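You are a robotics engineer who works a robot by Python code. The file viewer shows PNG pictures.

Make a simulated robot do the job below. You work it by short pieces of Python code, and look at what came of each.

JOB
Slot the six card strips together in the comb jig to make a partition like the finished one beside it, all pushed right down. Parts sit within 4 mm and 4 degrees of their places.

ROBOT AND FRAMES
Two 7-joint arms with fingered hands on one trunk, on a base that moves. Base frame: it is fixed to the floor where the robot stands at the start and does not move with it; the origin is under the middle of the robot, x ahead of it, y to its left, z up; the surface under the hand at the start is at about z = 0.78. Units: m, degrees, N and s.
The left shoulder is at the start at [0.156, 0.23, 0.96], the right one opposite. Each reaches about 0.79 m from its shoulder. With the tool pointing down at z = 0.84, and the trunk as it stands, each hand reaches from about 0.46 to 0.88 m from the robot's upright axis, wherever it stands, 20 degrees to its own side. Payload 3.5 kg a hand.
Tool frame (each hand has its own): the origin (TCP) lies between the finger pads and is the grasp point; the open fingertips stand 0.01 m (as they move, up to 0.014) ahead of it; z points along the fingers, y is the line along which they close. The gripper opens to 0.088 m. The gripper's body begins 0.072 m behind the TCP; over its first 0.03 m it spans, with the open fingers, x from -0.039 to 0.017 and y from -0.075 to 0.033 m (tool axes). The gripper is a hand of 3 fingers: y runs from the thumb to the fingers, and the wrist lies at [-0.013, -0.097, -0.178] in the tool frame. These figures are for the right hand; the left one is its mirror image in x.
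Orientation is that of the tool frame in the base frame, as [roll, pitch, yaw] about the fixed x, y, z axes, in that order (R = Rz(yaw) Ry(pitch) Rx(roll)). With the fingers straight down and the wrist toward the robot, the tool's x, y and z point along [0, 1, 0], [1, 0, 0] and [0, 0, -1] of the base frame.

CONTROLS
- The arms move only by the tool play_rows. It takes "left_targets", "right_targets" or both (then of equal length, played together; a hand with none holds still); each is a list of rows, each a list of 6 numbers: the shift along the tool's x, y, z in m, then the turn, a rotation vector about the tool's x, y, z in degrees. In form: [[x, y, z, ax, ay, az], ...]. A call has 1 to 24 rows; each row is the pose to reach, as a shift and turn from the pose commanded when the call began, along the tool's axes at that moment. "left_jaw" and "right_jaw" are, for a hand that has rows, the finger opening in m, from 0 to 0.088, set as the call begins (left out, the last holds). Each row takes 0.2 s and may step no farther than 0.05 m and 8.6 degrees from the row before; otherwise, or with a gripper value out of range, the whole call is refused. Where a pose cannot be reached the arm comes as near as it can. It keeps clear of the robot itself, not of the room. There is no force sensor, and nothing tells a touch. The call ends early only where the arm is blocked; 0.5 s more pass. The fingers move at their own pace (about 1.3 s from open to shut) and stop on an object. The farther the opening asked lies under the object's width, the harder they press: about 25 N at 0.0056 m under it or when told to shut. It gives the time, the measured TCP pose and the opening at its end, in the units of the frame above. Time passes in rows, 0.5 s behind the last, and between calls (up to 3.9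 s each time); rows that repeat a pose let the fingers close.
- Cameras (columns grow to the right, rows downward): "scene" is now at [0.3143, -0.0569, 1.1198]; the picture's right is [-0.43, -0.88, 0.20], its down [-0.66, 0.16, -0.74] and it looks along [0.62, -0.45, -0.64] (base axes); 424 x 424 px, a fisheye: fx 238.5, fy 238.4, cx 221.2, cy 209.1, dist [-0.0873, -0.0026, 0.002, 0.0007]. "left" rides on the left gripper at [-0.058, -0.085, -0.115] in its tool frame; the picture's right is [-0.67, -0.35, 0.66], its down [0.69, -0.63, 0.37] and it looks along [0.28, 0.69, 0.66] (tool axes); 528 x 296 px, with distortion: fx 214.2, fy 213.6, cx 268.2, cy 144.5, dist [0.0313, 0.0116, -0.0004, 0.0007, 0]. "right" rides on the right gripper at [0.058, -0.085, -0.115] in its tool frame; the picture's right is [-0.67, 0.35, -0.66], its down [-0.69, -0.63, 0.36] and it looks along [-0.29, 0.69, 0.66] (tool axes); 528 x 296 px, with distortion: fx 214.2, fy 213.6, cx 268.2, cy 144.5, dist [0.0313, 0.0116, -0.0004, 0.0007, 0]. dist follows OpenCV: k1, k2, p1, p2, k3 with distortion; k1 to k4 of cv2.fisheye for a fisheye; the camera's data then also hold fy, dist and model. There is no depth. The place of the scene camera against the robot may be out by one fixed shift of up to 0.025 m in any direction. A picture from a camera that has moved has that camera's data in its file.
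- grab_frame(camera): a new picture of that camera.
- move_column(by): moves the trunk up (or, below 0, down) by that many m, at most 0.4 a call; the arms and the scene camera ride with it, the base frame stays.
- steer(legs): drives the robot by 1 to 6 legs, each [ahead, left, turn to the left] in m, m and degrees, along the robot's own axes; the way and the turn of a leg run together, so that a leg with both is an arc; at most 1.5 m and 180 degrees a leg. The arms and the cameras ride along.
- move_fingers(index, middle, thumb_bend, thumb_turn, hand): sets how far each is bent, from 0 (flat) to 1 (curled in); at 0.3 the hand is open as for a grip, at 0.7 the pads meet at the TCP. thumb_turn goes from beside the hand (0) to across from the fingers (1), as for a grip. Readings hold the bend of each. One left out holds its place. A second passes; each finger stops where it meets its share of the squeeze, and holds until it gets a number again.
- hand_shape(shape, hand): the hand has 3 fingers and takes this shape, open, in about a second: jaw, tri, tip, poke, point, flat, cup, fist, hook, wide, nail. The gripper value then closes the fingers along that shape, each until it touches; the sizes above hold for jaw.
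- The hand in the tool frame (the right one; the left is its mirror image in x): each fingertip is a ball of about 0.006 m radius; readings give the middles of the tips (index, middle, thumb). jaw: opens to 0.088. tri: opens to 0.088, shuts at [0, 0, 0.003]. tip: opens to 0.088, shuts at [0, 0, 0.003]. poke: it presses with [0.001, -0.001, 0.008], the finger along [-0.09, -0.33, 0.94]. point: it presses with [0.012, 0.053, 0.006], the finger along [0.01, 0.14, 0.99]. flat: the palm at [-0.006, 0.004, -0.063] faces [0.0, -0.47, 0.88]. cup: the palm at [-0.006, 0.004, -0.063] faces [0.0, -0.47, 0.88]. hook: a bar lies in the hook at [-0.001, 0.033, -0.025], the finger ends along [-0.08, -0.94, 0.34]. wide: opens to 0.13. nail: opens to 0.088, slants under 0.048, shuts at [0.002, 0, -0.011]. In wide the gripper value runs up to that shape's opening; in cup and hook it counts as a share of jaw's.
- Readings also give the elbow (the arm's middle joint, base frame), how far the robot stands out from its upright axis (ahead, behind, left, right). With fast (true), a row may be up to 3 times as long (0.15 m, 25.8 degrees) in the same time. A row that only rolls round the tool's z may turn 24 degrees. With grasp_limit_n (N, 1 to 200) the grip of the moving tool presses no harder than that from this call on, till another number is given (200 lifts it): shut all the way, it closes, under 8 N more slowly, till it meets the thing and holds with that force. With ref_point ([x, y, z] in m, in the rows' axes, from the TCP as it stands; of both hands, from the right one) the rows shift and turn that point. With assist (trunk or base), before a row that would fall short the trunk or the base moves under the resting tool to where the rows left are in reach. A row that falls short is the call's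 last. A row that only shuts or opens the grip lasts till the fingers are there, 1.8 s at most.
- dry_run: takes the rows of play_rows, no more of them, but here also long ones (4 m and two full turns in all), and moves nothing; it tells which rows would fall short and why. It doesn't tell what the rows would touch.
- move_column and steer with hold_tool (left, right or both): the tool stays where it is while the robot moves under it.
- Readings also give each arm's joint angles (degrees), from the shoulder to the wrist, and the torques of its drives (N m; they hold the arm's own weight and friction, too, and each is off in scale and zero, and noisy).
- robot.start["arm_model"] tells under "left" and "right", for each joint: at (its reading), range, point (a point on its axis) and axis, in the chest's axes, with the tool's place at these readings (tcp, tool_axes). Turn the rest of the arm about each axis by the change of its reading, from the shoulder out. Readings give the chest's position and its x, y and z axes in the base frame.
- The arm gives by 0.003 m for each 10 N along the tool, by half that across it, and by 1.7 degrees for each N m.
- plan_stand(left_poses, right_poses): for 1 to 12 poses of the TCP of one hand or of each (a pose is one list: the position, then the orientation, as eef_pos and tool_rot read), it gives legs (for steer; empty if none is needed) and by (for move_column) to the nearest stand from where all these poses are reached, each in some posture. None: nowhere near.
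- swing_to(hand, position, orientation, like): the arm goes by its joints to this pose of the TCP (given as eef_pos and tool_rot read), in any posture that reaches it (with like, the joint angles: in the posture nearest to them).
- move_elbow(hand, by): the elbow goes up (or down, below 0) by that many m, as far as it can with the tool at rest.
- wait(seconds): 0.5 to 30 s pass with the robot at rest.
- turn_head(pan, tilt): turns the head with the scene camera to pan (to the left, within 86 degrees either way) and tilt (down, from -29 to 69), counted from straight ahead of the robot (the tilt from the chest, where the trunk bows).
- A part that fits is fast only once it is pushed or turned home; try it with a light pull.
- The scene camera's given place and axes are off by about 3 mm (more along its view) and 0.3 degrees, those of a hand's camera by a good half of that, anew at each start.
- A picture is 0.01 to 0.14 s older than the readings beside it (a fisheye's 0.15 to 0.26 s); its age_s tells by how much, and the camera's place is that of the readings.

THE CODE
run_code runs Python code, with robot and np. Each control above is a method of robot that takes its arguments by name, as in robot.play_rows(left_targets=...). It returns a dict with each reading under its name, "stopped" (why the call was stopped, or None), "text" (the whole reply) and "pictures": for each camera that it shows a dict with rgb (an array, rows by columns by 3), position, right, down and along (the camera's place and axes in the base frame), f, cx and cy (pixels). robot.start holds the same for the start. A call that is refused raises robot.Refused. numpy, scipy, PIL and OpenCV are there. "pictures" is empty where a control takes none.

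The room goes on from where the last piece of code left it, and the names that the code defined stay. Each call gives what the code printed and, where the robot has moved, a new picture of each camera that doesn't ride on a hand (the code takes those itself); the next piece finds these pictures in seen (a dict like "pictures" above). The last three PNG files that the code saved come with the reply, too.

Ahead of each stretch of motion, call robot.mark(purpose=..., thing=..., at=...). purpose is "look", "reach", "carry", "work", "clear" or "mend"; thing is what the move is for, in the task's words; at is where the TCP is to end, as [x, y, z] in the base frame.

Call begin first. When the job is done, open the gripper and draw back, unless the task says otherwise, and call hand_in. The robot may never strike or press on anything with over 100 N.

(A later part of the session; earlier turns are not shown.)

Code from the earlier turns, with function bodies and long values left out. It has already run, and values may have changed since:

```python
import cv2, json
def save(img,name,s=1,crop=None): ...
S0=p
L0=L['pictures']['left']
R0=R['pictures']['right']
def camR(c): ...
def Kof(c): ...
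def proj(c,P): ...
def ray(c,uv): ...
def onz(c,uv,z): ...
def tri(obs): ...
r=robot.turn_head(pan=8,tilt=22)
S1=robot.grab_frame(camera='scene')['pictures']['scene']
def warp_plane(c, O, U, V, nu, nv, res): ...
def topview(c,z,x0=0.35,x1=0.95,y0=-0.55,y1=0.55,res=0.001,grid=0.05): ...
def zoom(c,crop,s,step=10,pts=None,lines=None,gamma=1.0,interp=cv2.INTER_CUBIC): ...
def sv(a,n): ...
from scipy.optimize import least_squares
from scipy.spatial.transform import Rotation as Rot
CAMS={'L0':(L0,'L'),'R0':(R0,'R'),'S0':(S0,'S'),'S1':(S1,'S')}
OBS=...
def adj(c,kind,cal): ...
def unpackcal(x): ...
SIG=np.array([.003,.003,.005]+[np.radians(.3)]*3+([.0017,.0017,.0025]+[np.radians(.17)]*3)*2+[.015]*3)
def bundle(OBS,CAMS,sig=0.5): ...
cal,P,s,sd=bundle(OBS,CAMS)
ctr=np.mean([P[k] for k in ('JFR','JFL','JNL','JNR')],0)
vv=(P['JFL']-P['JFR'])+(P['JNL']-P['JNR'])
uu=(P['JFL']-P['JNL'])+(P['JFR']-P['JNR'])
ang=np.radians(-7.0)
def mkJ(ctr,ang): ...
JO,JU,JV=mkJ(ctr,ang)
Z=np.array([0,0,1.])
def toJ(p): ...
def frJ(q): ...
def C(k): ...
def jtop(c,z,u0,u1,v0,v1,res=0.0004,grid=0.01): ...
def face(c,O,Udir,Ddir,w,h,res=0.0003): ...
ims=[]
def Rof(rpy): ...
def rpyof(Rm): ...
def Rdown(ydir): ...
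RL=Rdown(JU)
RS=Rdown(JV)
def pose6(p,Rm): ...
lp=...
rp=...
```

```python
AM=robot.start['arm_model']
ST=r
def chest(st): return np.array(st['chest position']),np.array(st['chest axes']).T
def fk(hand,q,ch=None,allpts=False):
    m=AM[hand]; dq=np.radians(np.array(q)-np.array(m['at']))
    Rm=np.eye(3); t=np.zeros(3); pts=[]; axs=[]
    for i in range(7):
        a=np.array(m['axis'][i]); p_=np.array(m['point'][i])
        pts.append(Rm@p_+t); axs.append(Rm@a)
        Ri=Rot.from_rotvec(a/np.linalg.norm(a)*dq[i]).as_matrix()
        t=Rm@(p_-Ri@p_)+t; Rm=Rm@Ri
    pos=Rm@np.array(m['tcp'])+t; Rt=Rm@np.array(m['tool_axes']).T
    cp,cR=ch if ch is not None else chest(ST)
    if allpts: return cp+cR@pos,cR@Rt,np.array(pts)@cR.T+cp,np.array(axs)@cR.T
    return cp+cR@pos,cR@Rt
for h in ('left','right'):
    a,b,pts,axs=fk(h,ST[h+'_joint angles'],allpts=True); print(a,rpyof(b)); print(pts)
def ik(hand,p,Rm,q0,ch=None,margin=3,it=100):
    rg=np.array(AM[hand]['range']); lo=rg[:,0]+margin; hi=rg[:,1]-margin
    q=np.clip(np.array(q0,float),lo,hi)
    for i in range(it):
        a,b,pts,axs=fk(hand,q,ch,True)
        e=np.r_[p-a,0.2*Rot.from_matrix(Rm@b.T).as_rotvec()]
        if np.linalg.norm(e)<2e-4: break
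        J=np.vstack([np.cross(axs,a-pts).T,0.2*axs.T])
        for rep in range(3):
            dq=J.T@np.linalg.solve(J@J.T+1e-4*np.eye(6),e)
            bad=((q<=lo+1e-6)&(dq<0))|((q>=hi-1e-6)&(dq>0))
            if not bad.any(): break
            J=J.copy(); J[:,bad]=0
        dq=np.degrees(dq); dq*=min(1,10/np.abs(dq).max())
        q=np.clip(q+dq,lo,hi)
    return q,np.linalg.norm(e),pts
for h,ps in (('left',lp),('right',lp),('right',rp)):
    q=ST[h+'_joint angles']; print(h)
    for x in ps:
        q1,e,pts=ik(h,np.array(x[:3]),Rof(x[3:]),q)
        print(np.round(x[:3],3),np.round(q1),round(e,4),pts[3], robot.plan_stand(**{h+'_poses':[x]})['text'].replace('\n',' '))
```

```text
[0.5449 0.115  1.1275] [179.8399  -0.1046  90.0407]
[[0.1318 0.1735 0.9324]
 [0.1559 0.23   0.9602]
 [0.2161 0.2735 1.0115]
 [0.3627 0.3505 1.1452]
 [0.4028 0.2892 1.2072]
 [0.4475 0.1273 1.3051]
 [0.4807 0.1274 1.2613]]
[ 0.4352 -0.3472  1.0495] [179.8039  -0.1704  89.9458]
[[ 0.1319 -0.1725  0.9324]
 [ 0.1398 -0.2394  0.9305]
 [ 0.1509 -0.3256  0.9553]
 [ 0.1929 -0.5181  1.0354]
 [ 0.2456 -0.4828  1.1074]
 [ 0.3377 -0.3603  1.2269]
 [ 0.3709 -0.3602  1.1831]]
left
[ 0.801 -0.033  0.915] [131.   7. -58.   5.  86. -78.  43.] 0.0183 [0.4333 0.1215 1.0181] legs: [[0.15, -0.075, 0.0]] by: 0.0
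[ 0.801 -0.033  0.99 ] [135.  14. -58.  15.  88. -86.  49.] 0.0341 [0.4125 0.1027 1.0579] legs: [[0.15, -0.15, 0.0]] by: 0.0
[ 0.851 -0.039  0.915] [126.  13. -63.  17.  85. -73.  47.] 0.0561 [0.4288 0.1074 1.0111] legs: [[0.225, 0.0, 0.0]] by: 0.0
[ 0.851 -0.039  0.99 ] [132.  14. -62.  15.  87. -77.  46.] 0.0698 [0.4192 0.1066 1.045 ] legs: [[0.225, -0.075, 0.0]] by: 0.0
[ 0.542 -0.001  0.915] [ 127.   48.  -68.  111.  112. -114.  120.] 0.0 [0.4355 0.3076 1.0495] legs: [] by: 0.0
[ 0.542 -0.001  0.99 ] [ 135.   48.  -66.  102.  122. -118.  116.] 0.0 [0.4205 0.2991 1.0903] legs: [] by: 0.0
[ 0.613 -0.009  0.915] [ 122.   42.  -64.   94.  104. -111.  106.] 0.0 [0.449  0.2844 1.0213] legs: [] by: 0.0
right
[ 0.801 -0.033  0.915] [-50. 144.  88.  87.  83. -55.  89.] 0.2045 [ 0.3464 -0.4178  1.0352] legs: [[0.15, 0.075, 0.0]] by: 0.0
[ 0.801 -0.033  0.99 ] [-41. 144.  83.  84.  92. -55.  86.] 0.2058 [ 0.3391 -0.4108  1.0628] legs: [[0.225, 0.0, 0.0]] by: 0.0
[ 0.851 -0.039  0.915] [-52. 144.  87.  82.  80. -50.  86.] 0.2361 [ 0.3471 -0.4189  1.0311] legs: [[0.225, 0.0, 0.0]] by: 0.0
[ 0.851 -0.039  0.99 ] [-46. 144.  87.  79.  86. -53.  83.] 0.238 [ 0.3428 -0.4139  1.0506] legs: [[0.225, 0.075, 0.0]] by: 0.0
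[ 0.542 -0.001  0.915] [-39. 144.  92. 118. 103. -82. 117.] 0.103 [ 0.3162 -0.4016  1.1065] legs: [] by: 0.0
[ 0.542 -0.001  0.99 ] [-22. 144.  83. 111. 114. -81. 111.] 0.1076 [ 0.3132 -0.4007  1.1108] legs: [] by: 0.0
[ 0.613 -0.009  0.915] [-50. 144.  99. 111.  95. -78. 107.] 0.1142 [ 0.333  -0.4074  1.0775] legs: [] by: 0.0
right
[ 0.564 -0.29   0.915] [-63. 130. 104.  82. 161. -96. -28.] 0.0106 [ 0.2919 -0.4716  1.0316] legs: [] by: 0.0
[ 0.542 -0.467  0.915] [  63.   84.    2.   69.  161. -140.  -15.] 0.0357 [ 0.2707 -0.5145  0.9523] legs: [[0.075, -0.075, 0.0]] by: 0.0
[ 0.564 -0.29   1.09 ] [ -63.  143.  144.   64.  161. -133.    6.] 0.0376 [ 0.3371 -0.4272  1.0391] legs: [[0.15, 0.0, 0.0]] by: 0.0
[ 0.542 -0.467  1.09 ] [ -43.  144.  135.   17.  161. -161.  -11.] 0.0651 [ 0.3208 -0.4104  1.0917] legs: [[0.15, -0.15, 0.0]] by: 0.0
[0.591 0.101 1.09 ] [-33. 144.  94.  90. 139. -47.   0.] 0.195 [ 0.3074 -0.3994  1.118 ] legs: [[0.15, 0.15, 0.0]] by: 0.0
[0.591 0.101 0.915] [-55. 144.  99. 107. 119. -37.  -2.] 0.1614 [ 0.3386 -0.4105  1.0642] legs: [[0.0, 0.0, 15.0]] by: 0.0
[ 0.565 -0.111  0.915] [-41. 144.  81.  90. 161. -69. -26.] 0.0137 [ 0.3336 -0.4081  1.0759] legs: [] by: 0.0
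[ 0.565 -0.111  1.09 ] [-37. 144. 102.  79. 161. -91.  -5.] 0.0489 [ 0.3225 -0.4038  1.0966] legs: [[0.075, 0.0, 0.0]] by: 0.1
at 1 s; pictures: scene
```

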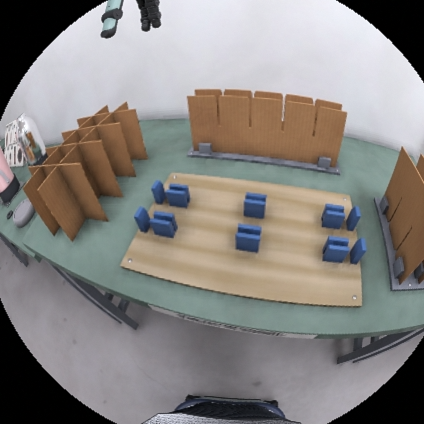

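```python
for uv in [(411/3,988/3),(362/3,968/3),(1015/3,1090/3),(1062/3,1086/3),(80/3,797/3)]:
    print('foot',onz(C('S1'),uv,0.0))
for uv in [(562/3,1188/3),(832/3,1203/3)]:
    print('base',onz(C('S1'),uv,0.15),onz(C('S1'),uv,0.3))
print('edge',onz(C('S1'),(445/3,912/3),0.78),onz(C('S1'),(950/3,1005/3),0.78))
print('wall',onz(C('S1'),(500/3,358/3),0.78),onz(C('S1'),(1100/3,420/3),0.78))
def Ry(d): return Rot.from_euler('y',d,degrees=True).as_matrix()
def Rz(d): return Rot.from_euler('z',d,degrees=True).as_matrix()
def Rx(d): return Rot.from_euler('x',d,degrees=True).as_matrix()
LQ=([0.225,0,0.915],[0.225,0,0.98],[0.275,0,0.915],[0.275,0,0.98],[-0.036,0,0.915],[-0.036,0,0.98],[0.036,0,0.915])
RQ=([0.021,-0.284,0.915],[0.021,-0.463,0.915],[0.021,-0.284,1.08],[0.021,-0.463,1.0],[0,0.107,1.08],[0,0.107,0.915],[0,-0.107,0.915],[0,-0.107,1.08])
for t in (-60,-45,-30,-15,0,15,30,45,60):
    Rm=RL@Ry(t)
    print('L',t,np.round(Rm[:,2],2),robot.plan_stand(left_poses=[pose6(frJ(q),Rm) for q in LQ])['text'].replace('\n',' '),'| R',robot.plan_stand(right_poses=[pose6(frJ(q),Rm) for q in LQ])['text'].replace('\n',' '))
for nm,Rb in (('y=+V',RS),('y=-V',Rdown(-JV))):
  for t in (-75,-60,-45,-30,-15,0,15,30,45,60,75):
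    Rm=Rb@Ry(t)
    if Rm[0,2]<-0.05: continue
    print(nm,t,np.round(Rm[:,2],2),robot.plan_stand(right_poses=[pose6(frJ(q),Rm) for q in RQ])['text'].replace('\n',' '))
```

```text
foot [0.5085 0.506  0.    ]
foot [0.5198 0.6076 0.    ]
foot [ 0.3841 -0.4975  0.    ]
foot [ 0.3723 -0.5914  0.    ]
foot [0.649  1.6409 0.    ]
base [0.2211 0.1715 0.15  ] [0.2372 0.1443 0.3   ]
base [ 0.2251 -0.1766  0.15  ] [ 0.2405 -0.1491  0.3   ]
edge [0.4239 0.1392 0.78  ] [ 0.393 -0.111  0.78 ]
wall [1.0407 0.292  0.78  ] [ 0.9734 -0.3948  0.78  ]
L -60 [-0.11 -0.86 -0.5 ] legs: [[0.15, -0.225, 0.0], [0.0, 0.0, -15.0]] by: 0.0 | R legs: [[0.075, 0.0, 0.0], [0.0, 0.0, 60.0]] by: 0.1
L -45 [-0.09 -0.7  -0.71] legs: [[0.15, -0.225, 0.0]] by: 0.0 | R legs: [[0.225, 0.0, 0.0], [0.0, 0.0, 30.0]] by: 0.1
L -30 [-0.06 -0.5  -0.87] legs: [[0.15, -0.225, 0.0]] by: 0.0 | R legs: [[0.225, 0.0, 0.0], [0.0, 0.0, 15.0]] by: 0.1
L -15 [-0.03 -0.26 -0.97] legs: [[0.15, -0.225, 0.0]] by: 0.0 | R legs: [[0.225, 0.0, 0.0], [0.0, 0.0, 15.0]] by: 0.1
L 0 [ 0.  0. -1.] legs: [[0.15, -0.15, 0.0]] by: 0.0 | R legs: [[0.225, -0.075, 0.0], [0.0, 0.0, 15.0]] by: 0.1
L 15 [ 0.03  0.26 -0.97] legs: [[0.075, 0.0, 0.0], [0.0, 0.0, -30.0]] by: 0.0 | R legs: [[0.225, -0.15, 0.0], [0.0, 0.0, 15.0]] by: 0.1
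L 30 [ 0.06  0.5  -0.87] legs: [[0.225, 0.0, 0.0], [0.0, 0.0, -15.0]] by: 0.1 | R legs: [[0.075, 0.0, 0.0], [0.0, 0.0, 15.0]] by: 0.0
L 45 [ 0.09  0.7  -0.71] legs: [[0.075, -0.075, 0.0], [0.0, 0.0, -30.0]] by: 0.0 | R legs: [[0.15, -0.15, 0.0], [0.0, 0.0, 15.0]] by: 0.1
L 60 [ 0.11  0.86 -0.5 ] legs: [[0.225, -0.075, 0.0], [0.0, 0.0, -15.0]] by: 0.1 | R legs: [[0.225, -0.15, 0.0]] by: 0.1
y=+V -75 [ 0.96 -0.12 -0.26] legs: [] by: 0.0
y=+V -60 [ 0.86 -0.11 -0.5 ] legs: [] by: 0.0
y=+V -45 [ 0.7  -0.09 -0.71] legs: [[0.075, 0.0, 0.0]] by: 0.0
y=+V -30 [ 0.5  -0.06 -0.87] legs: [[0.075, 0.0, 0.0]] by: 0.1
y=+V -15 [ 0.26 -0.03 -0.97] legs: [[0.15, 0.0, 0.0]] by: 0.0
y=+V 0 [ 0.  0. -1.] legs: [[0.15, 0.0, 0.0]] by: 0.1
y=-V 0 [ 0.  0. -1.] legs: [[0.225, 0.15, 0.0]] by: 0.1
y=-V 15 [ 0.26 -0.03 -0.97] legs: [[0.15, 0.15, 0.0]] by: 0.1
y=-V 30 [ 0.5  -0.06 -0.87] legs: [[0.075, 0.15, 0.0]] by: 0.1
y=-V 45 [ 0.7  -0.09 -0.71] legs: [[0.075, 0.075, 0.0], [0.0, 0.0, 15.0]] by: 0.1
y=-V 60 [ 0.86 -0.11 -0.5 ] legs: [[0.075, 0.15, 0.0]] by: 0.1
y=-V 75 [ 0.96 -0.12 -0.26] legs: [[0.0, 0.15, 0.0]] by: 0.1
at 1 s; pictures: scene
```

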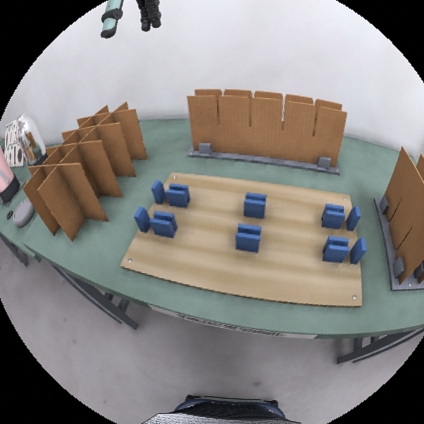

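```python
import time
def rodr(a,th):
    K=np.array([[0,-a[2],a[1]],[a[2],0,-a[0]],[-a[1],a[0],0]])
    return np.eye(3)+np.sin(th)[:,None,None]*K+(1-np.cos(th))[:,None,None]*(K@K)
def fkv(hand,Q):
    m=AM[hand]; dq=np.radians(Q-np.array(m['at'])); N=len(Q)
    Rm=np.tile(np.eye(3),(N,1,1)); t=np.zeros((N,3)); pts=np.zeros((N,7,3)); axs=np.zeros((N,7,3))
    for i in range(7):
        a=np.array(m['axis'][i]); a=a/np.linalg.norm(a); p_=np.array(m['point'][i])
        pts[:,i]=Rm@p_+t; axs[:,i]=Rm@a
        Ri=rodr(a,dq[:,i]); t=np.einsum('nij,nj->ni',Rm,p_-Ri@p_)+t; Rm=Rm@Ri
    return Rm@np.array(m['tcp'])+t,Rm@np.array(m['tool_axes']).T,pts,axs
def ikv(hand,Pc,Rc,Q0,it=60):
    rg=np.array(AM[hand]['range']); lo,hi=rg[:,0],rg[:,1]; Q=Q0.copy()
    for i in range(it):
        a,b,pts,axs=fkv(hand,Q)
        E=Rc@b.transpose(0,2,1)
        e=np.concatenate([Pc-a,0.2*Rot.from_matrix(E).as_rotvec()],1)
        J=np.concatenate([np.cross(axs,a[:,None]-pts),0.2*axs],2).transpose(0,2,1)
        g=np.exp(-(Q-lo)/12)-np.exp(-(hi-Q)/12)
        Jp=J.transpose(0,2,1)@np.linalg.inv(J@J.transpose(0,2,1)+2e-4*np.eye(6))
        g=g*(0.5 if i<it-12 else 0)
        dq=np.einsum('nij,nj->ni',Jp,e-np.einsum('nij,nj->ni',J,g))+g
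        dq=np.degrees(dq); dq*=np.minimum(1,12/np.maximum(np.abs(dq).max(1),1e-9))[:,None]
        Q=np.clip(Q+dq,lo,hi)
    a,b,pts,axs=fkv(hand,Q)
    err=np.linalg.norm(np.concatenate([Pc-a,0.2*Rot.from_matrix(Rc@b.transpose(0,2,1)).as_rotvec()],1),axis=1)
    mg=np.minimum(Q-lo,hi-Q); mg[:,3]=np.minimum(Q[:,3]-20,hi[3]-Q[:,3])
    return Q,err,mg.min(1),pts
CH0=chest(ST); CH1=(np.array([0.003,0,1.047]),np.eye(3))
def standch(ch,dx,dy,th):
    Rm=Rz(th); return Rm@(ch[0]-[0.003,0,0])+[0.003+dx,dy,0],Rm@ch[1]
seeds={'left':[[130,40,-65,90,110,-110,100],[60,40,-20,80,60,-70,60]],'right':[[130,40,65,90,-110,110,-100],[60,40,20,80,-60,70,-60],[24,107,55,112,149,-127,85],[60,60,20,80,120,-100,0],[110,40,50,80,100,-80,20]]}
def evalstand(hand,ch,stands,pts,Rm,seed):
    Pc=[];Rc=[]
    for s_ in stands:
        cp,cR=standch(ch,*s_)
        for q in pts: Pc.append(cR.T@(frJ(q)-cp)); Rc.append(cR.T@Rm)
    Q,err,mg,_=ikv(hand,np.array(Pc),np.array(Rc),np.tile(np.array(seed,float),(len(Pc),1)))
    sc=np.where(err<0.002,mg,-err*1000).reshape(len(stands),len(pts))
    return sc,Q.reshape(len(stands),len(pts),7)
t0=time.time()
for chn,ch,dxs in (('bowed',CH0,(0.05,0.1,0.15)),('up',CH1,(0.15,0.2,0.25))):
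    stands=[(dx,dy,th) for dx in dxs for dy in (-0.15,-0.075,0,0.075) for th in (-15,-7,0,10)]
    res={}
    for nm,hand,pts,Rm in [('Llong0','left',LQ,RL),('Llong-20','left',LQ,RL@Ry(-20)),('Rlong20','right',LQ,RL@Ry(20)),('Rsh0','right',RQ,RS),('Rsh-15','right',RQ,RS@Ry(-15)),('Rsh-30','right',RQ,RS@Ry(-30))]:
        allsc=np.array([evalstand(hand,ch,stands,pts,Rm,sd_)[0].min(1) for sd_ in seeds[hand]])
        res[nm]=(allsc.max(0),allsc.argmax(0))
    print(chn,list(res),time.time()-t0)
    for i,s_ in enumerate(stands): print(s_,['%d(%d)'%(v[0][i],v[1][i]) for v in res.values()])
```

```text
bowed ['Llong0', 'Llong-20', 'Rlong20', 'Rsh0', 'Rsh-15', 'Rsh-30'] 12.49764347076416
(0.05, -0.15, -15) ['3(1)', '5(1)', '-88(4)', '-64(4)', '-46(3)', '-25(4)']
(0.05, -0.15, -7) ['5(1)', '6(1)', '-58(3)', '-41(4)', '-23(4)', '-2(1)']
(0.05, -0.15, 0) ['-8(0)', '2(0)', '-33(3)', '-22(1)', '-2(1)', '14(4)']
(0.05, -0.15, 10) ['-33(1)', '-29(1)', '-4(1)', '8(1)', '5(1)', '12(1)']
(0.05, -0.075, -15) ['2(1)', '1(1)', '-64(4)', '-34(1)', '-13(4)', '17(1)']
(0.05, -0.075, -7) ['8(1)', '5(1)', '-36(4)', '-29(1)', '3(1)', '12(4)']
(0.05, -0.075, 0) ['-13(1)', '-4(0)', '-11(3)', '-92(1)', '13(1)', '17(1)']
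(0.05, -0.075, 10) ['-47(1)', '-37(1)', '16(0)', '2(1)', '5(1)', '8(1)']
(0.05, 0, -15) ['9(1)', '3(1)', '-46(4)', '-8(1)', '9(1)', '18(1)']
(0.05, 0, -7) ['-9(0)', '7(0)', '-19(3)', '-102(1)', '-42(4)', '16(1)']
(0.05, 0, 0) ['-31(1)', '-19(1)', '7(1)', '-21(1)', '2(1)', '5(1)']
(0.05, 0, 10) ['-66(1)', '-53(1)', '6(0)', '-13(1)', '7(1)', '12(1)']
(0.05, 0.075, -15) ['-6(0)', '11(1)', '-35(4)', '-35(1)', '28(1)', '14(1)']
(0.05, 0.075, -7) ['-32(1)', '-15(1)', '-8(4)', '-88(1)', '0(1)', '7(1)']
(0.05, 0.075, 0) ['-56(1)', '-37(1)', '9(4)', '-152(1)', '10(1)', '15(1)']
(0.05, 0.075, 10) ['-91(1)', '-75(1)', '0(4)', '-418(3)', '9(1)', '13(1)']
(0.1, -0.15, -15) ['-15(1)', '-19(1)', '-55(4)', '-42(4)', '-23(3)', '-3(3)']
(0.1, -0.15, -7) ['-18(1)', '0(1)', '-27(1)', '-23(1)', '-2(1)', '10(4)']
(0.1, -0.15, 0) ['1(1)', '1(1)', '-2(3)', '-2(1)', '10(1)', '10(1)']
(0.1, -0.15, 10) ['-1(0)', '8(1)', '23(0)', '-33(1)', '-22(1)', '3(1)']
(0.1, -0.075, -15) ['-32(1)', '-45(1)', '-30(4)', '-59(1)', '-3(4)', '12(4)']
(0.1, -0.075, -7) ['0(1)', '-17(1)', '-2(3)', '-107(3)', '10(1)', '14(1)']
(0.1, -0.075, 0) ['6(1)', '2(1)', '19(0)', '-49(1)', '-24(1)', '3(3)']
(0.1, -0.075, 10) ['-14(1)', '-2(0)', '9(0)', '1(1)', '9(1)', '6(1)']
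(0.1, 0, -15) ['2(1)', '-29(1)', '-12(1)', '-130(1)', '-40(4)', '12(1)']
(0.1, 0, -7) ['9(1)', '2(1)', '14(4)', '-49(1)', '-12(1)', '2(1)']
(0.1, 0, 0) ['-7(0)', '8(1)', '8(0)', '3(1)', '7(1)', '6(1)']
(0.1, 0, 10) ['-34(1)', '-19(1)', '-5(0)', '-22(1)', '5(1)', '3(1)']
(0.1, 0.075, -15) ['14(1)', '4(1)', '-4(1)', '-77(1)', '-29(1)', '2(1)']
(0.1, 0.075, -7) ['-2(0)', '11(1)', '6(4)', '1(1)', '7(1)', '12(1)']
(0.1, 0.075, 0) ['-26(1)', '-6(0)', '0(0)', '11(1)', '17(1)', '10(1)']
(0.1, 0.075, 10) ['-60(1)', '-42(1)', '-14(2)', '-106(1)', '-19(1)', '4(1)']
(0.15, -0.15, -15) ['-52(1)', '-66(1)', '-23(4)', '-54(4)', '-3(3)', '7(4)']
(0.15, -0.15, -7) ['-62(1)', '-48(1)', '7(1)', '0(1)', '6(1)', '6(1)']
(0.15, -0.15, 0) ['-38(1)', '-45(1)', '21(0)', '-99(3)', '3(1)', '1(1)']
(0.15, -0.15, 10) ['1(1)', '-3(1)', '19(0)', '-14(1)', '-10(1)', '-38(1)']
(0.15, -0.075, -15) ['-72(1)', '-76(1)', '4(1)', '-104(4)', '-29(4)', '11(1)']
(0.15, -0.075, -7) ['-37(1)', '-69(1)', '20(0)', '-79(1)', '-54(3)', '2(3)']
(0.15, -0.075, 0) ['-2(1)', '-38(1)', '13(0)', '-16(1)', '0(1)', '1(1)']
(0.15, -0.075, 10) ['8(1)', '2(1)', '5(0)', '0(1)', '6(1)', '-12(1)']
(0.15, 0, -15) ['-16(1)', '-78(1)', '14(0)', '-81(1)', '-49(1)', '0(4)']
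(0.15, 0, -7) ['4(1)', '-34(1)', '7(0)', '-5(1)', '3(1)', '-2(1)']
(0.15, 0, 0) ['10(1)', '1(1)', '1(0)', '-15(1)', '6(1)', '1(1)']
(0.15, 0, 10) ['-2(0)', '10(1)', '-35(2)', '-34(1)', '2(1)', '-38(1)']
(0.15, 0.075, -15) ['9(1)', '-9(1)', '5(0)', '-21(1)', '2(1)', '8(1)']
(0.15, 0.075, -7) ['16(1)', '5(1)', '-10(0)', '8(1)', '13(1)', '6(1)']
(0.15, 0.075, 0) ['4(0)', '12(1)', '-45(0)', '-243(1)', '11(1)', '1(1)']
(0.15, 0.075, 10) ['-31(1)', '-10(1)', '-54(2)', '-62(1)', '0(1)', '-25(1)']
up ['Llong0', 'Llong-20', 'Rlong20', 'Rsh0', 'Rsh-15', 'Rsh-30'] 25.051531314849854
(0.15, -0.15, -15) ['-52(1)', '-47(1)', '-64(4)', '-60(3)', '-8(1)', '10(3)']
(0.15, -0.15, -7) ['-14(1)', '-8(1)', '-39(4)', '-4(3)', '17(3)', '14(4)']
(0.15, -0.15, 0) ['3(1)', '4(1)', '-17(4)', '5(4)', '18(3)', '8(4)']
(0.15, -0.15, 10) ['-12(1)', '-10(1)', '19(1)', '2(4)', '12(1)', '4(1)']
(0.15, -0.075, -15) ['-26(1)', '-42(1)', '-40(4)', '2(4)', '16(4)', '23(3)']
(0.15, -0.075, -7) ['2(1)', '0(1)', '-16(3)', '0(4)', '13(4)', '16(4)']
(0.15, -0.075, 0) ['8(1)', '6(1)', '10(1)', '-10(4)', '11(1)', '10(3)']
(0.15, -0.075, 10) ['-25(1)', '-18(1)', '14(1)', '-23(4)', '7(3)', '3(3)']
(0.15, 0, -15) ['5(1)', '-4(1)', '-23(4)', '-25(4)', '31(1)', '22(4)']
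(0.15, 0, -7) ['12(1)', '6(1)', '0(1)', '-36(4)', '7(4)', '15(4)']
(0.15, 0, 0) ['-14(1)', '-8(0)', '11(4)', '-48(4)', '4(4)', '9(4)']
(0.15, 0, 10) ['-45(1)', '-34(1)', '2(4)', '-62(4)', '11(1)', '5(1)']
(0.15, 0.075, -15) ['10(0)', '9(1)', '-14(4)', '-81(4)', '29(1)', '21(1)']
(0.15, 0.075, -7) ['-18(1)', '-8(0)', '9(4)', '-89(4)', '1(4)', '13(4)']
(0.15, 0.075, 0) ['-40(1)', '-23(1)', '3(4)', '-104(4)', '6(1)', '9(4)']
(0.15, 0.075, 10) ['-70(1)', '-57(1)', '-33(4)', '-125(4)', '9(1)', '5(1)']
(0.2, -0.15, -15) ['-115(1)', '-121(1)', '-29(4)', '5(3)', '12(3)', '11(4)']
(0.2, -0.15, -7) ['-76(1)', '-78(1)', '-8(1)', '4(4)', '13(4)', '4(4)']
(0.2, -0.15, 0) ['-41(1)', '-39(1)', '21(1)', '2(4)', '7(4)', '3(1)']
(0.2, -0.15, 10) ['1(1)', '2(1)', '22(1)', '0(3)', '3(1)', '-51(1)']
(0.2, -0.075, -15) ['-90(1)', '-110(1)', '-7(1)', '-2(4)', '12(4)', '12(4)']
(0.2, -0.075, -7) ['-41(1)', '-64(1)', '19(1)', '-13(4)', '9(4)', '6(4)']
(0.2, -0.075, 0) ['-2(1)', '-25(1)', '14(1)', '-24(4)', '7(4)', '2(1)']
(0.2, -0.075, 10) ['7(1)', '4(1)', '7(1)', '-33(3)', '2(4)', '-33(4)']
(0.2, 0, -15) ['-9(0)', '-64(1)', '14(4)', '-39(4)', '5(4)', '11(4)']
(0.2, 0, -7) ['4(0)', '-17(1)', '8(4)', '-51(4)', '3(4)', '4(4)']
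(0.2, 0, 0) ['10(1)', '3(1)', '2(1)', '-63(4)', '1(4)', '3(1)']
(0.2, 0, 10) ['-10(1)', '5(0)', '-34(4)', '-68(4)', '4(1)', '-43(1)']
(0.2, 0.075, -15) ['12(0)', '2(1)', '6(4)', '-89(4)', '0(3)', '11(4)']
(0.2, 0.075, -7) ['18(0)', '8(1)', '-2(4)', '-102(4)', '3(1)', '4(4)']
(0.2, 0.075, 0) ['-8(1)', '14(1)', '-42(4)', '-118(4)', '13(1)', '3(1)']
(0.2, 0.075, 10) ['-37(1)', '-20(1)', '-105(4)', '-115(4)', '4(1)', '-41(1)']
(0.25, -0.15, -15) ['-189(1)', '-196(1)', '10(1)', '4(4)', '9(4)', '0(4)']
(0.25, -0.15, -7) ['-141(1)', '-161(1)', '28(1)', '1(4)', '3(1)', '-8(1)']
(0.25, -0.15, 0) ['-105(1)', '-110(1)', '24(1)', '-3(4)', '2(1)', '-66(1)']
(0.25, -0.15, 10) ['-51(1)', '-52(1)', '18(1)', '-16(3)', '-57(1)', '-119(4)']
(0.25, -0.075, -15) ['-156(1)', '-189(1)', '17(1)', '-17(4)', '8(4)', '2(4)']
(0.25, -0.075, -7) ['-105(1)', '-135(1)', '12(1)', '-30(4)', '5(4)', '-22(4)']
(0.25, -0.075, 0) ['-62(1)', '-91(1)', '8(1)', '-38(4)', '0(3)', '-48(1)']
(0.25, -0.075, 10) ['-7(1)', '-35(1)', '2(1)', '-48(3)', '-28(1)', '-90(4)']
(0.25, 0, -15) ['-50(1)', '-121(1)', '5(4)', '-55(4)', '1(4)', '1(4)']
(0.25, 0, -7) ['-7(0)', '-76(1)', '0(0)', '-69(4)', '-3(4)', '0(1)']
(0.25, 0, 0) ['3(0)', '-34(1)', '-37(0)', '-73(4)', '3(1)', '-56(1)']
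(0.25, 0, 10) ['9(1)', '2(1)', '-81(4)', '-78(3)', '-52(1)', '-119(4)']
(0.25, 0.075, -15) ['8(0)', '-33(1)', '-24(4)', '-102(4)', '0(1)', '1(4)']
(0.25, 0.075, -7) ['13(0)', '-6(0)', '-70(4)', '-119(4)', '9(1)', '-5(1)']
(0.25, 0.075, 0) ['17(0)', '6(1)', '-116(4)', '-120(4)', '2(1)', '-61(1)']
(0.25, 0.075, 10) ['-7(0)', '13(1)', '-150(2)', '-107(3)', '-42(1)', '-104(4)']
at 1 s; pictures: none, as the robot has not moved
```

```python
def cur(hand,st=None):
    st=st or ST
    return np.array(st[hand+'_eef_pos']),Rof(st[hand+'_tool_rot'])
def rows_for(p0,R0_,poses):
    return [[float(x) for x in np.r_[R0_.T@(p_-p0),np.degrees(Rot.from_matrix(R0_.T@Rm).as_rotvec())]] for p_,Rm in poses]
def virt(poses,dx,dy,th):
    Rm=Rz(th); b=np.array([0.003,0,0])
    return [(Rm.T@(p_-b-[dx,dy,0])+b,Rm.T@R_) for p_,R_ in poses]
def Lpath(Rm): return [(frJ(q),Rm) for q in ([0.225,0,0.97],[0.225,0,0.915],[0.225,0,0.98],[-0.036,0,0.98],[-0.036,0,0.915],[-0.036,0,0.97],[0.275,0,0.97],[0.275,0,0.915],[0.275,0,0.98],[0.036,0,0.98],[0.036,0,0.915],[0.036,0,1.0])]
def Rpath(Rm): return [(frJ(q),Rm) for q in ([0.021,-0.284,0.98],[0.021,-0.284,0.915],[0.021,-0.284,1.08],[0,0.108,1.08],[0,0.108,0.915],[0,0.108,0.97],[0.021,-0.463,0.97],[0.021,-0.463,0.915],[0.021,-0.463,1.0],[0,-0.108,1.08],[0,-0.108,0.915])]
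d=robot.dry_run(left_targets=rows_for(*cur('left'),virt(Lpath(RL),0.1,0,-7))); print(d)
d=robot.dry_run(right_targets=rows_for(*cur('right'),virt(Rpath(RS@Ry(-30)),0.1,0,-7))); print(d['text'])
```

```text
{'stopped': None, 'text': "left hand would fall short: row 4, 5, 6 (row 4: the arm would meet the robot's body; short by 0.022 m and 0.0 degrees; another posture of the arm reaches the last pose; with assist the robot looks for a place from which the rows are in reach)\nleft fingertips at the last pose, as now bent (base frame): [[0.558, 0.048, 0.999], [0.559, 0.062, 0.998], [0.459, 0.053, 1.0]]", 'left hand would fall short': "row 4, 5, 6 (row 4: the arm would meet the robot's body; short by 0.022 m and 0.0 degrees; another posture of the arm reaches the last pose; with assist the robot looks for a place from which the rows are in reach)", 'left fingertips at the last pose, as now bent (base frame)': [[0.558, 0.048, 0.999], [0.559, 0.062, 0.998], [0.459, 0.053, 1.0]], 'pictures': {}}
right hand would fall short: row 4 (row 4: the arm would meet the other arm; short by 0.017 m and 0.0 degrees; another posture of the arm reaches the last pose; with assist the robot looks for a place from which the rows are in reach)
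right fingertips at the last pose, as now bent (base frame): [[0.471, -0.006, 0.913], [0.484, -0.005, 0.92], [0.475, -0.105, 0.917]]
at 1 s; pictures: scene
```

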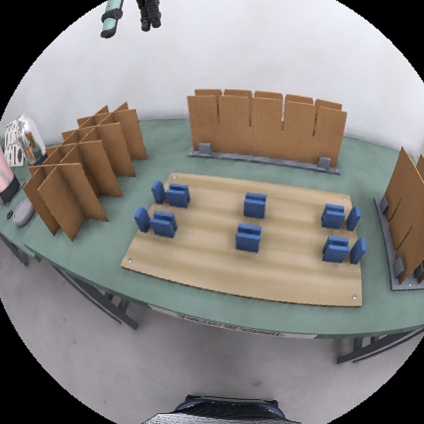

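```python
def dr(hand,poses,st=None):
    try:
        d=robot.dry_run(**{hand+'_targets':rows_for(*cur(hand,st),poses)})
    except robot.Refused as e: return 'refused '+str(e)
    return d.get(hand+' hand would fall short','OK')
t0=time.time()
for s_ in [(0.05,0,-15),(0.05,-0.075,-7),(0.075,0,-7),(0.05,0.075,-20),(0.075,0.05,-15),(0.025,0,-20),(0.075,-0.075,-7)]:
    for t in (0,-20,-35):
        print(s_,t,dr('left',virt(Lpath(RL@Ry(t)),*s_))[:130])
print(time.time()-t0)
```

```text
(0.05, 0, -15) 0 OK
(0.05, 0, -15) -20 OK
(0.05, 0, -15) -35 OK
(0.05, -0.075, -7) 0 OK
(0.05, -0.075, -7) -20 OK
(0.05, -0.075, -7) -35 OK
(0.075, 0, -7) 0 OK
(0.075, 0, -7) -20 OK
(0.075, 0, -7) -35 OK
(0.05, 0.075, -20) 0 OK
(0.05, 0.075, -20) -20 OK
(0.05, 0.075, -20) -35 OK
(0.075, 0.05, -15) 0 OK
(0.075, 0.05, -15) -20 OK
(0.075, 0.05, -15) -35 OK
(0.025, 0, -20) 0 OK
(0.025, 0, -20) -20 OK
(0.025, 0, -20) -35 OK
(0.075, -0.075, -7) 0 OK
(0.075, -0.075, -7) -20 OK
(0.075, -0.075, -7) -35 row 5 (row 5: joint 4 at its end (1 is at the shoulder); short by 0.008 m and 0.0 degrees; another posture of the arm reaches the 
4.745598316192627
at 1 s; pictures: scene
```

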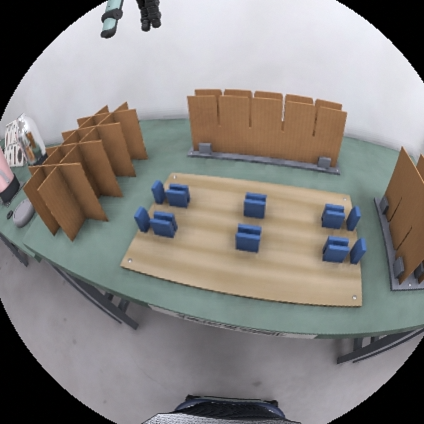

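```python
def dr2(lposes,rposes,st=None):
    try:
        d=robot.dry_run(left_targets=rows_for(*cur('left',st),lposes),right_targets=rows_for(*cur('right',st),rposes))
    except robot.Refused as e: return 'refused '+str(e)
    return d.get('left hand would fall short','L OK')[:100]+' | '+d.get('right hand would fall short','R OK')[:200]
park=(np.array([0.48,0.38,1.08]),Rdown([1,0,0]))
for s_ in [(0.05,0,-15),(0.075,0,-15),(0.075,0,-7),(0.05,0.075,-20),(0.075,0.05,-15),(0.075,0.025,-10),(0.075,0,0)]:
    for t in (-15,-30,-40):
        rp_=virt(Rpath(RS@Ry(t)),*s_)
        print(s_,t,dr2([park]*len(rp_),rp_))
```

```text
(0.05, 0, -15) -15 L OK | row 4, 9 (row 4: the arm would meet the robot's body; short by 0.057 m and 0.0 degrees; another posture of the arm reaches the last pose; with assist the robot looks for a place from which the rows ar
(0.05, 0, -15) -30 L OK | row 4 (row 4: the arm would meet the robot's body; short by 0.037 m and 0.0 degrees; another posture of the arm reaches the last pose; with assist the robot looks for a place from which the rows are i
(0.05, 0, -15) -40 L OK | R OK
(0.075, 0, -15) -15 L OK | row 4, 7, 9, 10 (row 4: the arm would meet the robot's body; short by 0.046 m and 0.0 degrees; another posture of the arm reaches the last pose; with assist the robot looks for a place from which the 
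(0.075, 0, -15) -30 L OK | row 4 (row 4: the arm would meet the robot's body; short by 0.009 m and 0.0 degrees; another posture of the arm reaches the last pose; with assist the robot looks for a place from which the rows are i
(0.075, 0, -15) -40 L OK | R OK
(0.075, 0, -7) -15 L OK | row 4, 5, 6, 7, 8, 9, 10, 11 (row 4: joint 2, 5 at its end (1 is at the shoulder); short by 0.259 m and 0.0 degrees; another posture of the arm reaches the last pose; with assist the robot looks for a
(0.075, 0, -7) -30 L OK | R OK
(0.075, 0, -7) -40 L OK | R OK
(0.05, 0.075, -20) -15 L OK | row 4, 7, 9, 10 (row 4: the arm would meet the robot's body; short by 0.024 m and 0.0 degrees; another posture of the arm reaches the last pose; with assist the robot looks for a place from which the 
(0.05, 0.075, -20) -30 L OK | R OK
(0.05, 0.075, -20) -40 L OK | R OK
(0.075, 0.05, -15) -15 L OK | row 3, 4, 5, 6, 7, 8, 9, 10, 11 (row 3: joint 2, 5 at its end (1 is at the shoulder); short by 0.012 m and 0.0 degrees; another posture of the arm reaches the last pose; with assist the robot looks fo
(0.075, 0.05, -15) -30 L OK | R OK
(0.075, 0.05, -15) -40 L OK | R OK
(0.075, 0.025, -10) -15 L OK | row 4, 5, 6, 7, 8, 9, 10, 11 (row 4: joint 2, 5 at its end (1 is at the shoulder); short by 0.28 m and 0.0 degrees; another posture of the arm reaches the last pose; with assist the robot looks for a 
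(0.075, 0.025, -10) -30 L OK | R OK
(0.075, 0.025, -10) -40 L OK | R OK
(0.075, 0, 0) -15 L OK | row 3, 4, 5, 6, 7, 8, 9, 10 (row 3: joint 1, 5 at its end (1 is at the shoulder); short by 0.012 m and 1.0 degrees; another posture of the arm reaches the last pose; with assist the robot looks for a 
(0.075, 0, 0) -30 L OK | R OK
(0.075, 0, 0) -40 L OK | R OK
at 1 s; pictures: scene
```

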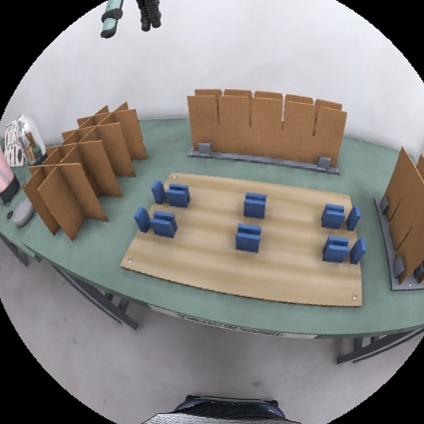

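```python
rng=np.random.default_rng(0)
def manifold(hand,p_,Rm,ch,N=300):
    rg=np.array(AM[hand]['range']); Q0=rng.uniform(rg[:,0],rg[:,1],(N,7))
    cp,cR=ch
    Q,err,mg,pts=ikv(hand,np.tile(cR.T@(p_-cp),(N,1)),np.tile(cR.T@Rm,(N,1,1)),Q0,it=90)
    ok=err<0.001; Q,mg,pts=Q[ok],mg[ok],pts[ok]
    out=[]
    for i in np.argsort(-mg):
        if all(np.abs(Q[i]-o[0]).max()>45 for o in out): out.append((Q[i],mg[i],cp+cR@pts[i,3],cp+cR@pts[i,5]))
    return out
chs=standch(CH0,0.075,0,-7)
for q in ([0.021,-0.463,0.915],[0.021,-0.284,1.08],[0,0.108,1.08],[0,0.108,0.915]):
    print(q)
    for o in manifold('right',frJ(q),RS@Ry(-30),chs)[:6]: print('  ',np.round(o[0]),round(o[1]),o[2],o[3])
for s_ in [(0.06,0,-7),(0.09,0,-7),(0.075,0.015,-7),(0.075,-0.015,-7),(0.07,0,-10),(0.07,0,-5),(0.065,0.02,-12)]:
    rp_=virt(Rpath(RS@Ry(-32)),*s_)
    print(s_,dr('left',virt(Lpath(RL@Ry(-10)),*s_))[:100],'||',dr2([park]*len(rp_),rp_)[:150])
```

```text
[0.021, -0.463, 0.915]
   [-12.  99.  53.  96. -71.  85.  66.] 48 [ 0.178  -0.5502  0.992 ] [ 0.4529 -0.5539  1.0753]
   [  34.   80.   32.   99. -105.  114.   68.] 45 [ 0.2336 -0.5505  0.8898] [ 0.4529 -0.5539  1.0753]
   [116. 120. -83. 103. -59.  78.  61.] 27 [ 0.1692 -0.5373  1.0335] [ 0.453  -0.5539  1.0753]
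   [ 67. 125. -44. 101. -41.  71.  52.] 22 [ 0.168  -0.5171  1.0794] [ 0.453  -0.5539  1.0753]
   [ 153.   27.  115.  102.  -44. -141. -130.] 17 [ 0.4397 -0.2755  1.1448] [ 0.4528 -0.5539  1.0752]
   [154.  28. 115. 102.  27. 140. -58.] 16 [ 0.438  -0.2762  1.1469] [ 0.4529 -0.554   1.0752]
[0.021, -0.284, 1.08]
   [ 103.   80.  -17.  101. -105.  115.  102.] 43 [ 0.3548 -0.5039  1.0126] [ 0.4747 -0.3762  1.2403]
   [-18. 125.  83.  93. -70.  87.  97.] 22 [ 0.2595 -0.4962  1.0925] [ 0.4747 -0.3762  1.2403]
   [ 17. 132.  38.  94. -49.  77.  90.] 15 [ 0.2265 -0.4741  1.1337] [ 0.4747 -0.3762  1.2403]
   [ 103.   80.  -18.  101.  151. -115.   -2.] 13 [ 0.3538 -0.5043  1.0133] [ 0.4748 -0.3763  1.2403]
   [-36. 126. 104.  93. 156. -91. -27.] 8 [ 0.2729 -0.5     1.0774] [ 0.4748 -0.3763  1.2403]
[0, 0.108, 1.08]
   [ 132.   18.  -36.   79.  109. -112.   26.] 38 [ 0.4866 -0.2034  1.0547] [0.5017 0.0154 1.2403]
   [ 137.   24.  -46.   80. -131.  102.  139.] 33 [ 0.4779 -0.2234  1.0824] [0.5016 0.0154 1.2403]
   [123.  -8.  -3.  79. 150. 153.  87.] 11 [ 0.4703 -0.1059  0.9818] [0.5017 0.0154 1.2403]
[0, 0.108, 0.915]
   [ 112.   20.  -47.  101.   90. -100.   29.] 43 [ 0.5075 -0.2406  0.9449] [0.5017 0.0154 1.0753]
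   [ 116.   24.  -54.  101. -144.   92.  154.] 18 [ 0.5067 -0.2534  0.974 ] [0.5016 0.0154 1.0753]
   [155.  34. -99. 102. 100. -41.  24.] 15 [ 0.434  -0.2525  1.1542] [0.5017 0.0154 1.0753]
   [ 93. -12. -18. 100. 149. 142.  94.] 11 [ 0.452  -0.1216  0.8277] [0.5017 0.0154 1.0753]
(0.06, 0, -7) OK || L OK | R OK
(0.09, 0, -7) row 4 (row 4: the arm would meet the robot's body; short by 0.01 m and 0.0 degrees; another posture  || L OK | R OK
(0.075, 0.015, -7) OK || L OK | R OK
(0.075, -0.015, -7) OK || L OK | R OK
(0.07, 0, -10) OK || L OK | R OK
(0.07, 0, -5) OK || L OK | R OK
(0.065, 0.02, -12) OK || L OK | R OK
at 1 s; pictures: scene
```

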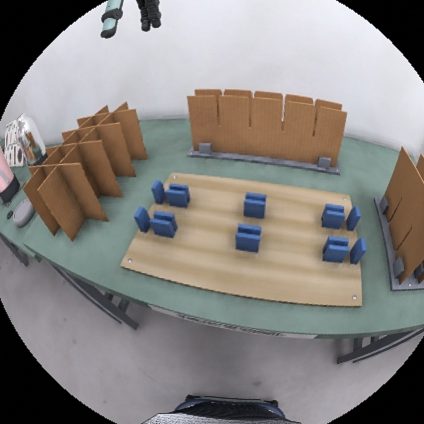

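```python
robot.mark(purpose='reach',thing='first long card strip',at=[float(x) for x in frJ([0.224,0,0.915])])
ST=robot.steer(legs=[[0.07,0.0,-8.0]])
print(ST['text'])
def grab(cam): return robot.grab_frame(camera=cam)['pictures'][cam]
S2,L2,R2=grab('scene'),grab('left'),grab('right')
CAMS.update(S2=(S2,'S'),L2=(L2,'L'),R2=(R2,'R'))
def ov(k,crop,s,names=None,lines=None):
    c=C(k); pts=proj(c,np.array([P[n] for n in (names or P)]))
    return zoom(c,crop,s,pts=pts,lines=lines)
sv(ov('S2',(40,60,424,380),3.5),'a.png'); sv(ov('L2',(230,0,528,296),4.5),'b.png'); sv(ov('R2',(0,0,300,296),4.5),'c.png')
```

```text
time: 3.1
left_eef_pos: [0.6274, 0.0329, 1.1246]
left_tool_rot: [179.9, -0.1, 82.2]
left_gripper_width: 0.0874
left_shape: jaw
left_bend: [0.3, 0.3, 0.3, 0.97]
left_fingertips: [[-0.0045, 0.0489, 0.003], [0.0088, 0.0504, 0.003], [0.0005, -0.0493, 0.001]]
left_joint angles: [149.0, 61.3, -66.4, 87.9, 141.6, -133.3, 108.9]
left_joint torques: [9.43, 1.41, 4.23, -2.47, -0.25, 0.04, 0.07]
left_elbow: [0.4743, 0.2945, 1.1454]
right_eef_pos: [0.4536, -0.4093, 1.0466]
right_tool_rot: [-180.0, 0.0, 82.1]
right_gripper_width: 0.0874
right_shape: jaw
right_bend: [0.3, 0.3, 0.3, 0.97]
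right_fingertips: [[0.0053, 0.0493, 0.0017], [-0.0093, 0.0506, 0.0034], [-0.0004, -0.0504, 0.0009]]
right_joint angles: [23.7, 107.5, 55.5, 112.1, 149.4, -127.3, 85.5]
right_joint torques: [3.13, 8.76, 3.18, -1.94, -0.27, 0.13, -0.05]
right_elbow: [0.1894, -0.5406, 1.033]
trunk travel left (down, up): [-0.05, 0.404]
robot x, y, heading: [0.067, -0.0054, -8.0]
stands out: [0.612, 0.255, 0.42, 0.587]
chest position: [0.1663, -0.0184, 0.947]
chest axes: [[0.8999, -0.1246, -0.418], [0.1375, 0.9905, 0.0008], [0.4139, -0.0582, 0.9084]]
head pan, tilt: [7.9, 21.9]
at 3 s; pictures: scene, a.png, b.png, c.png
```

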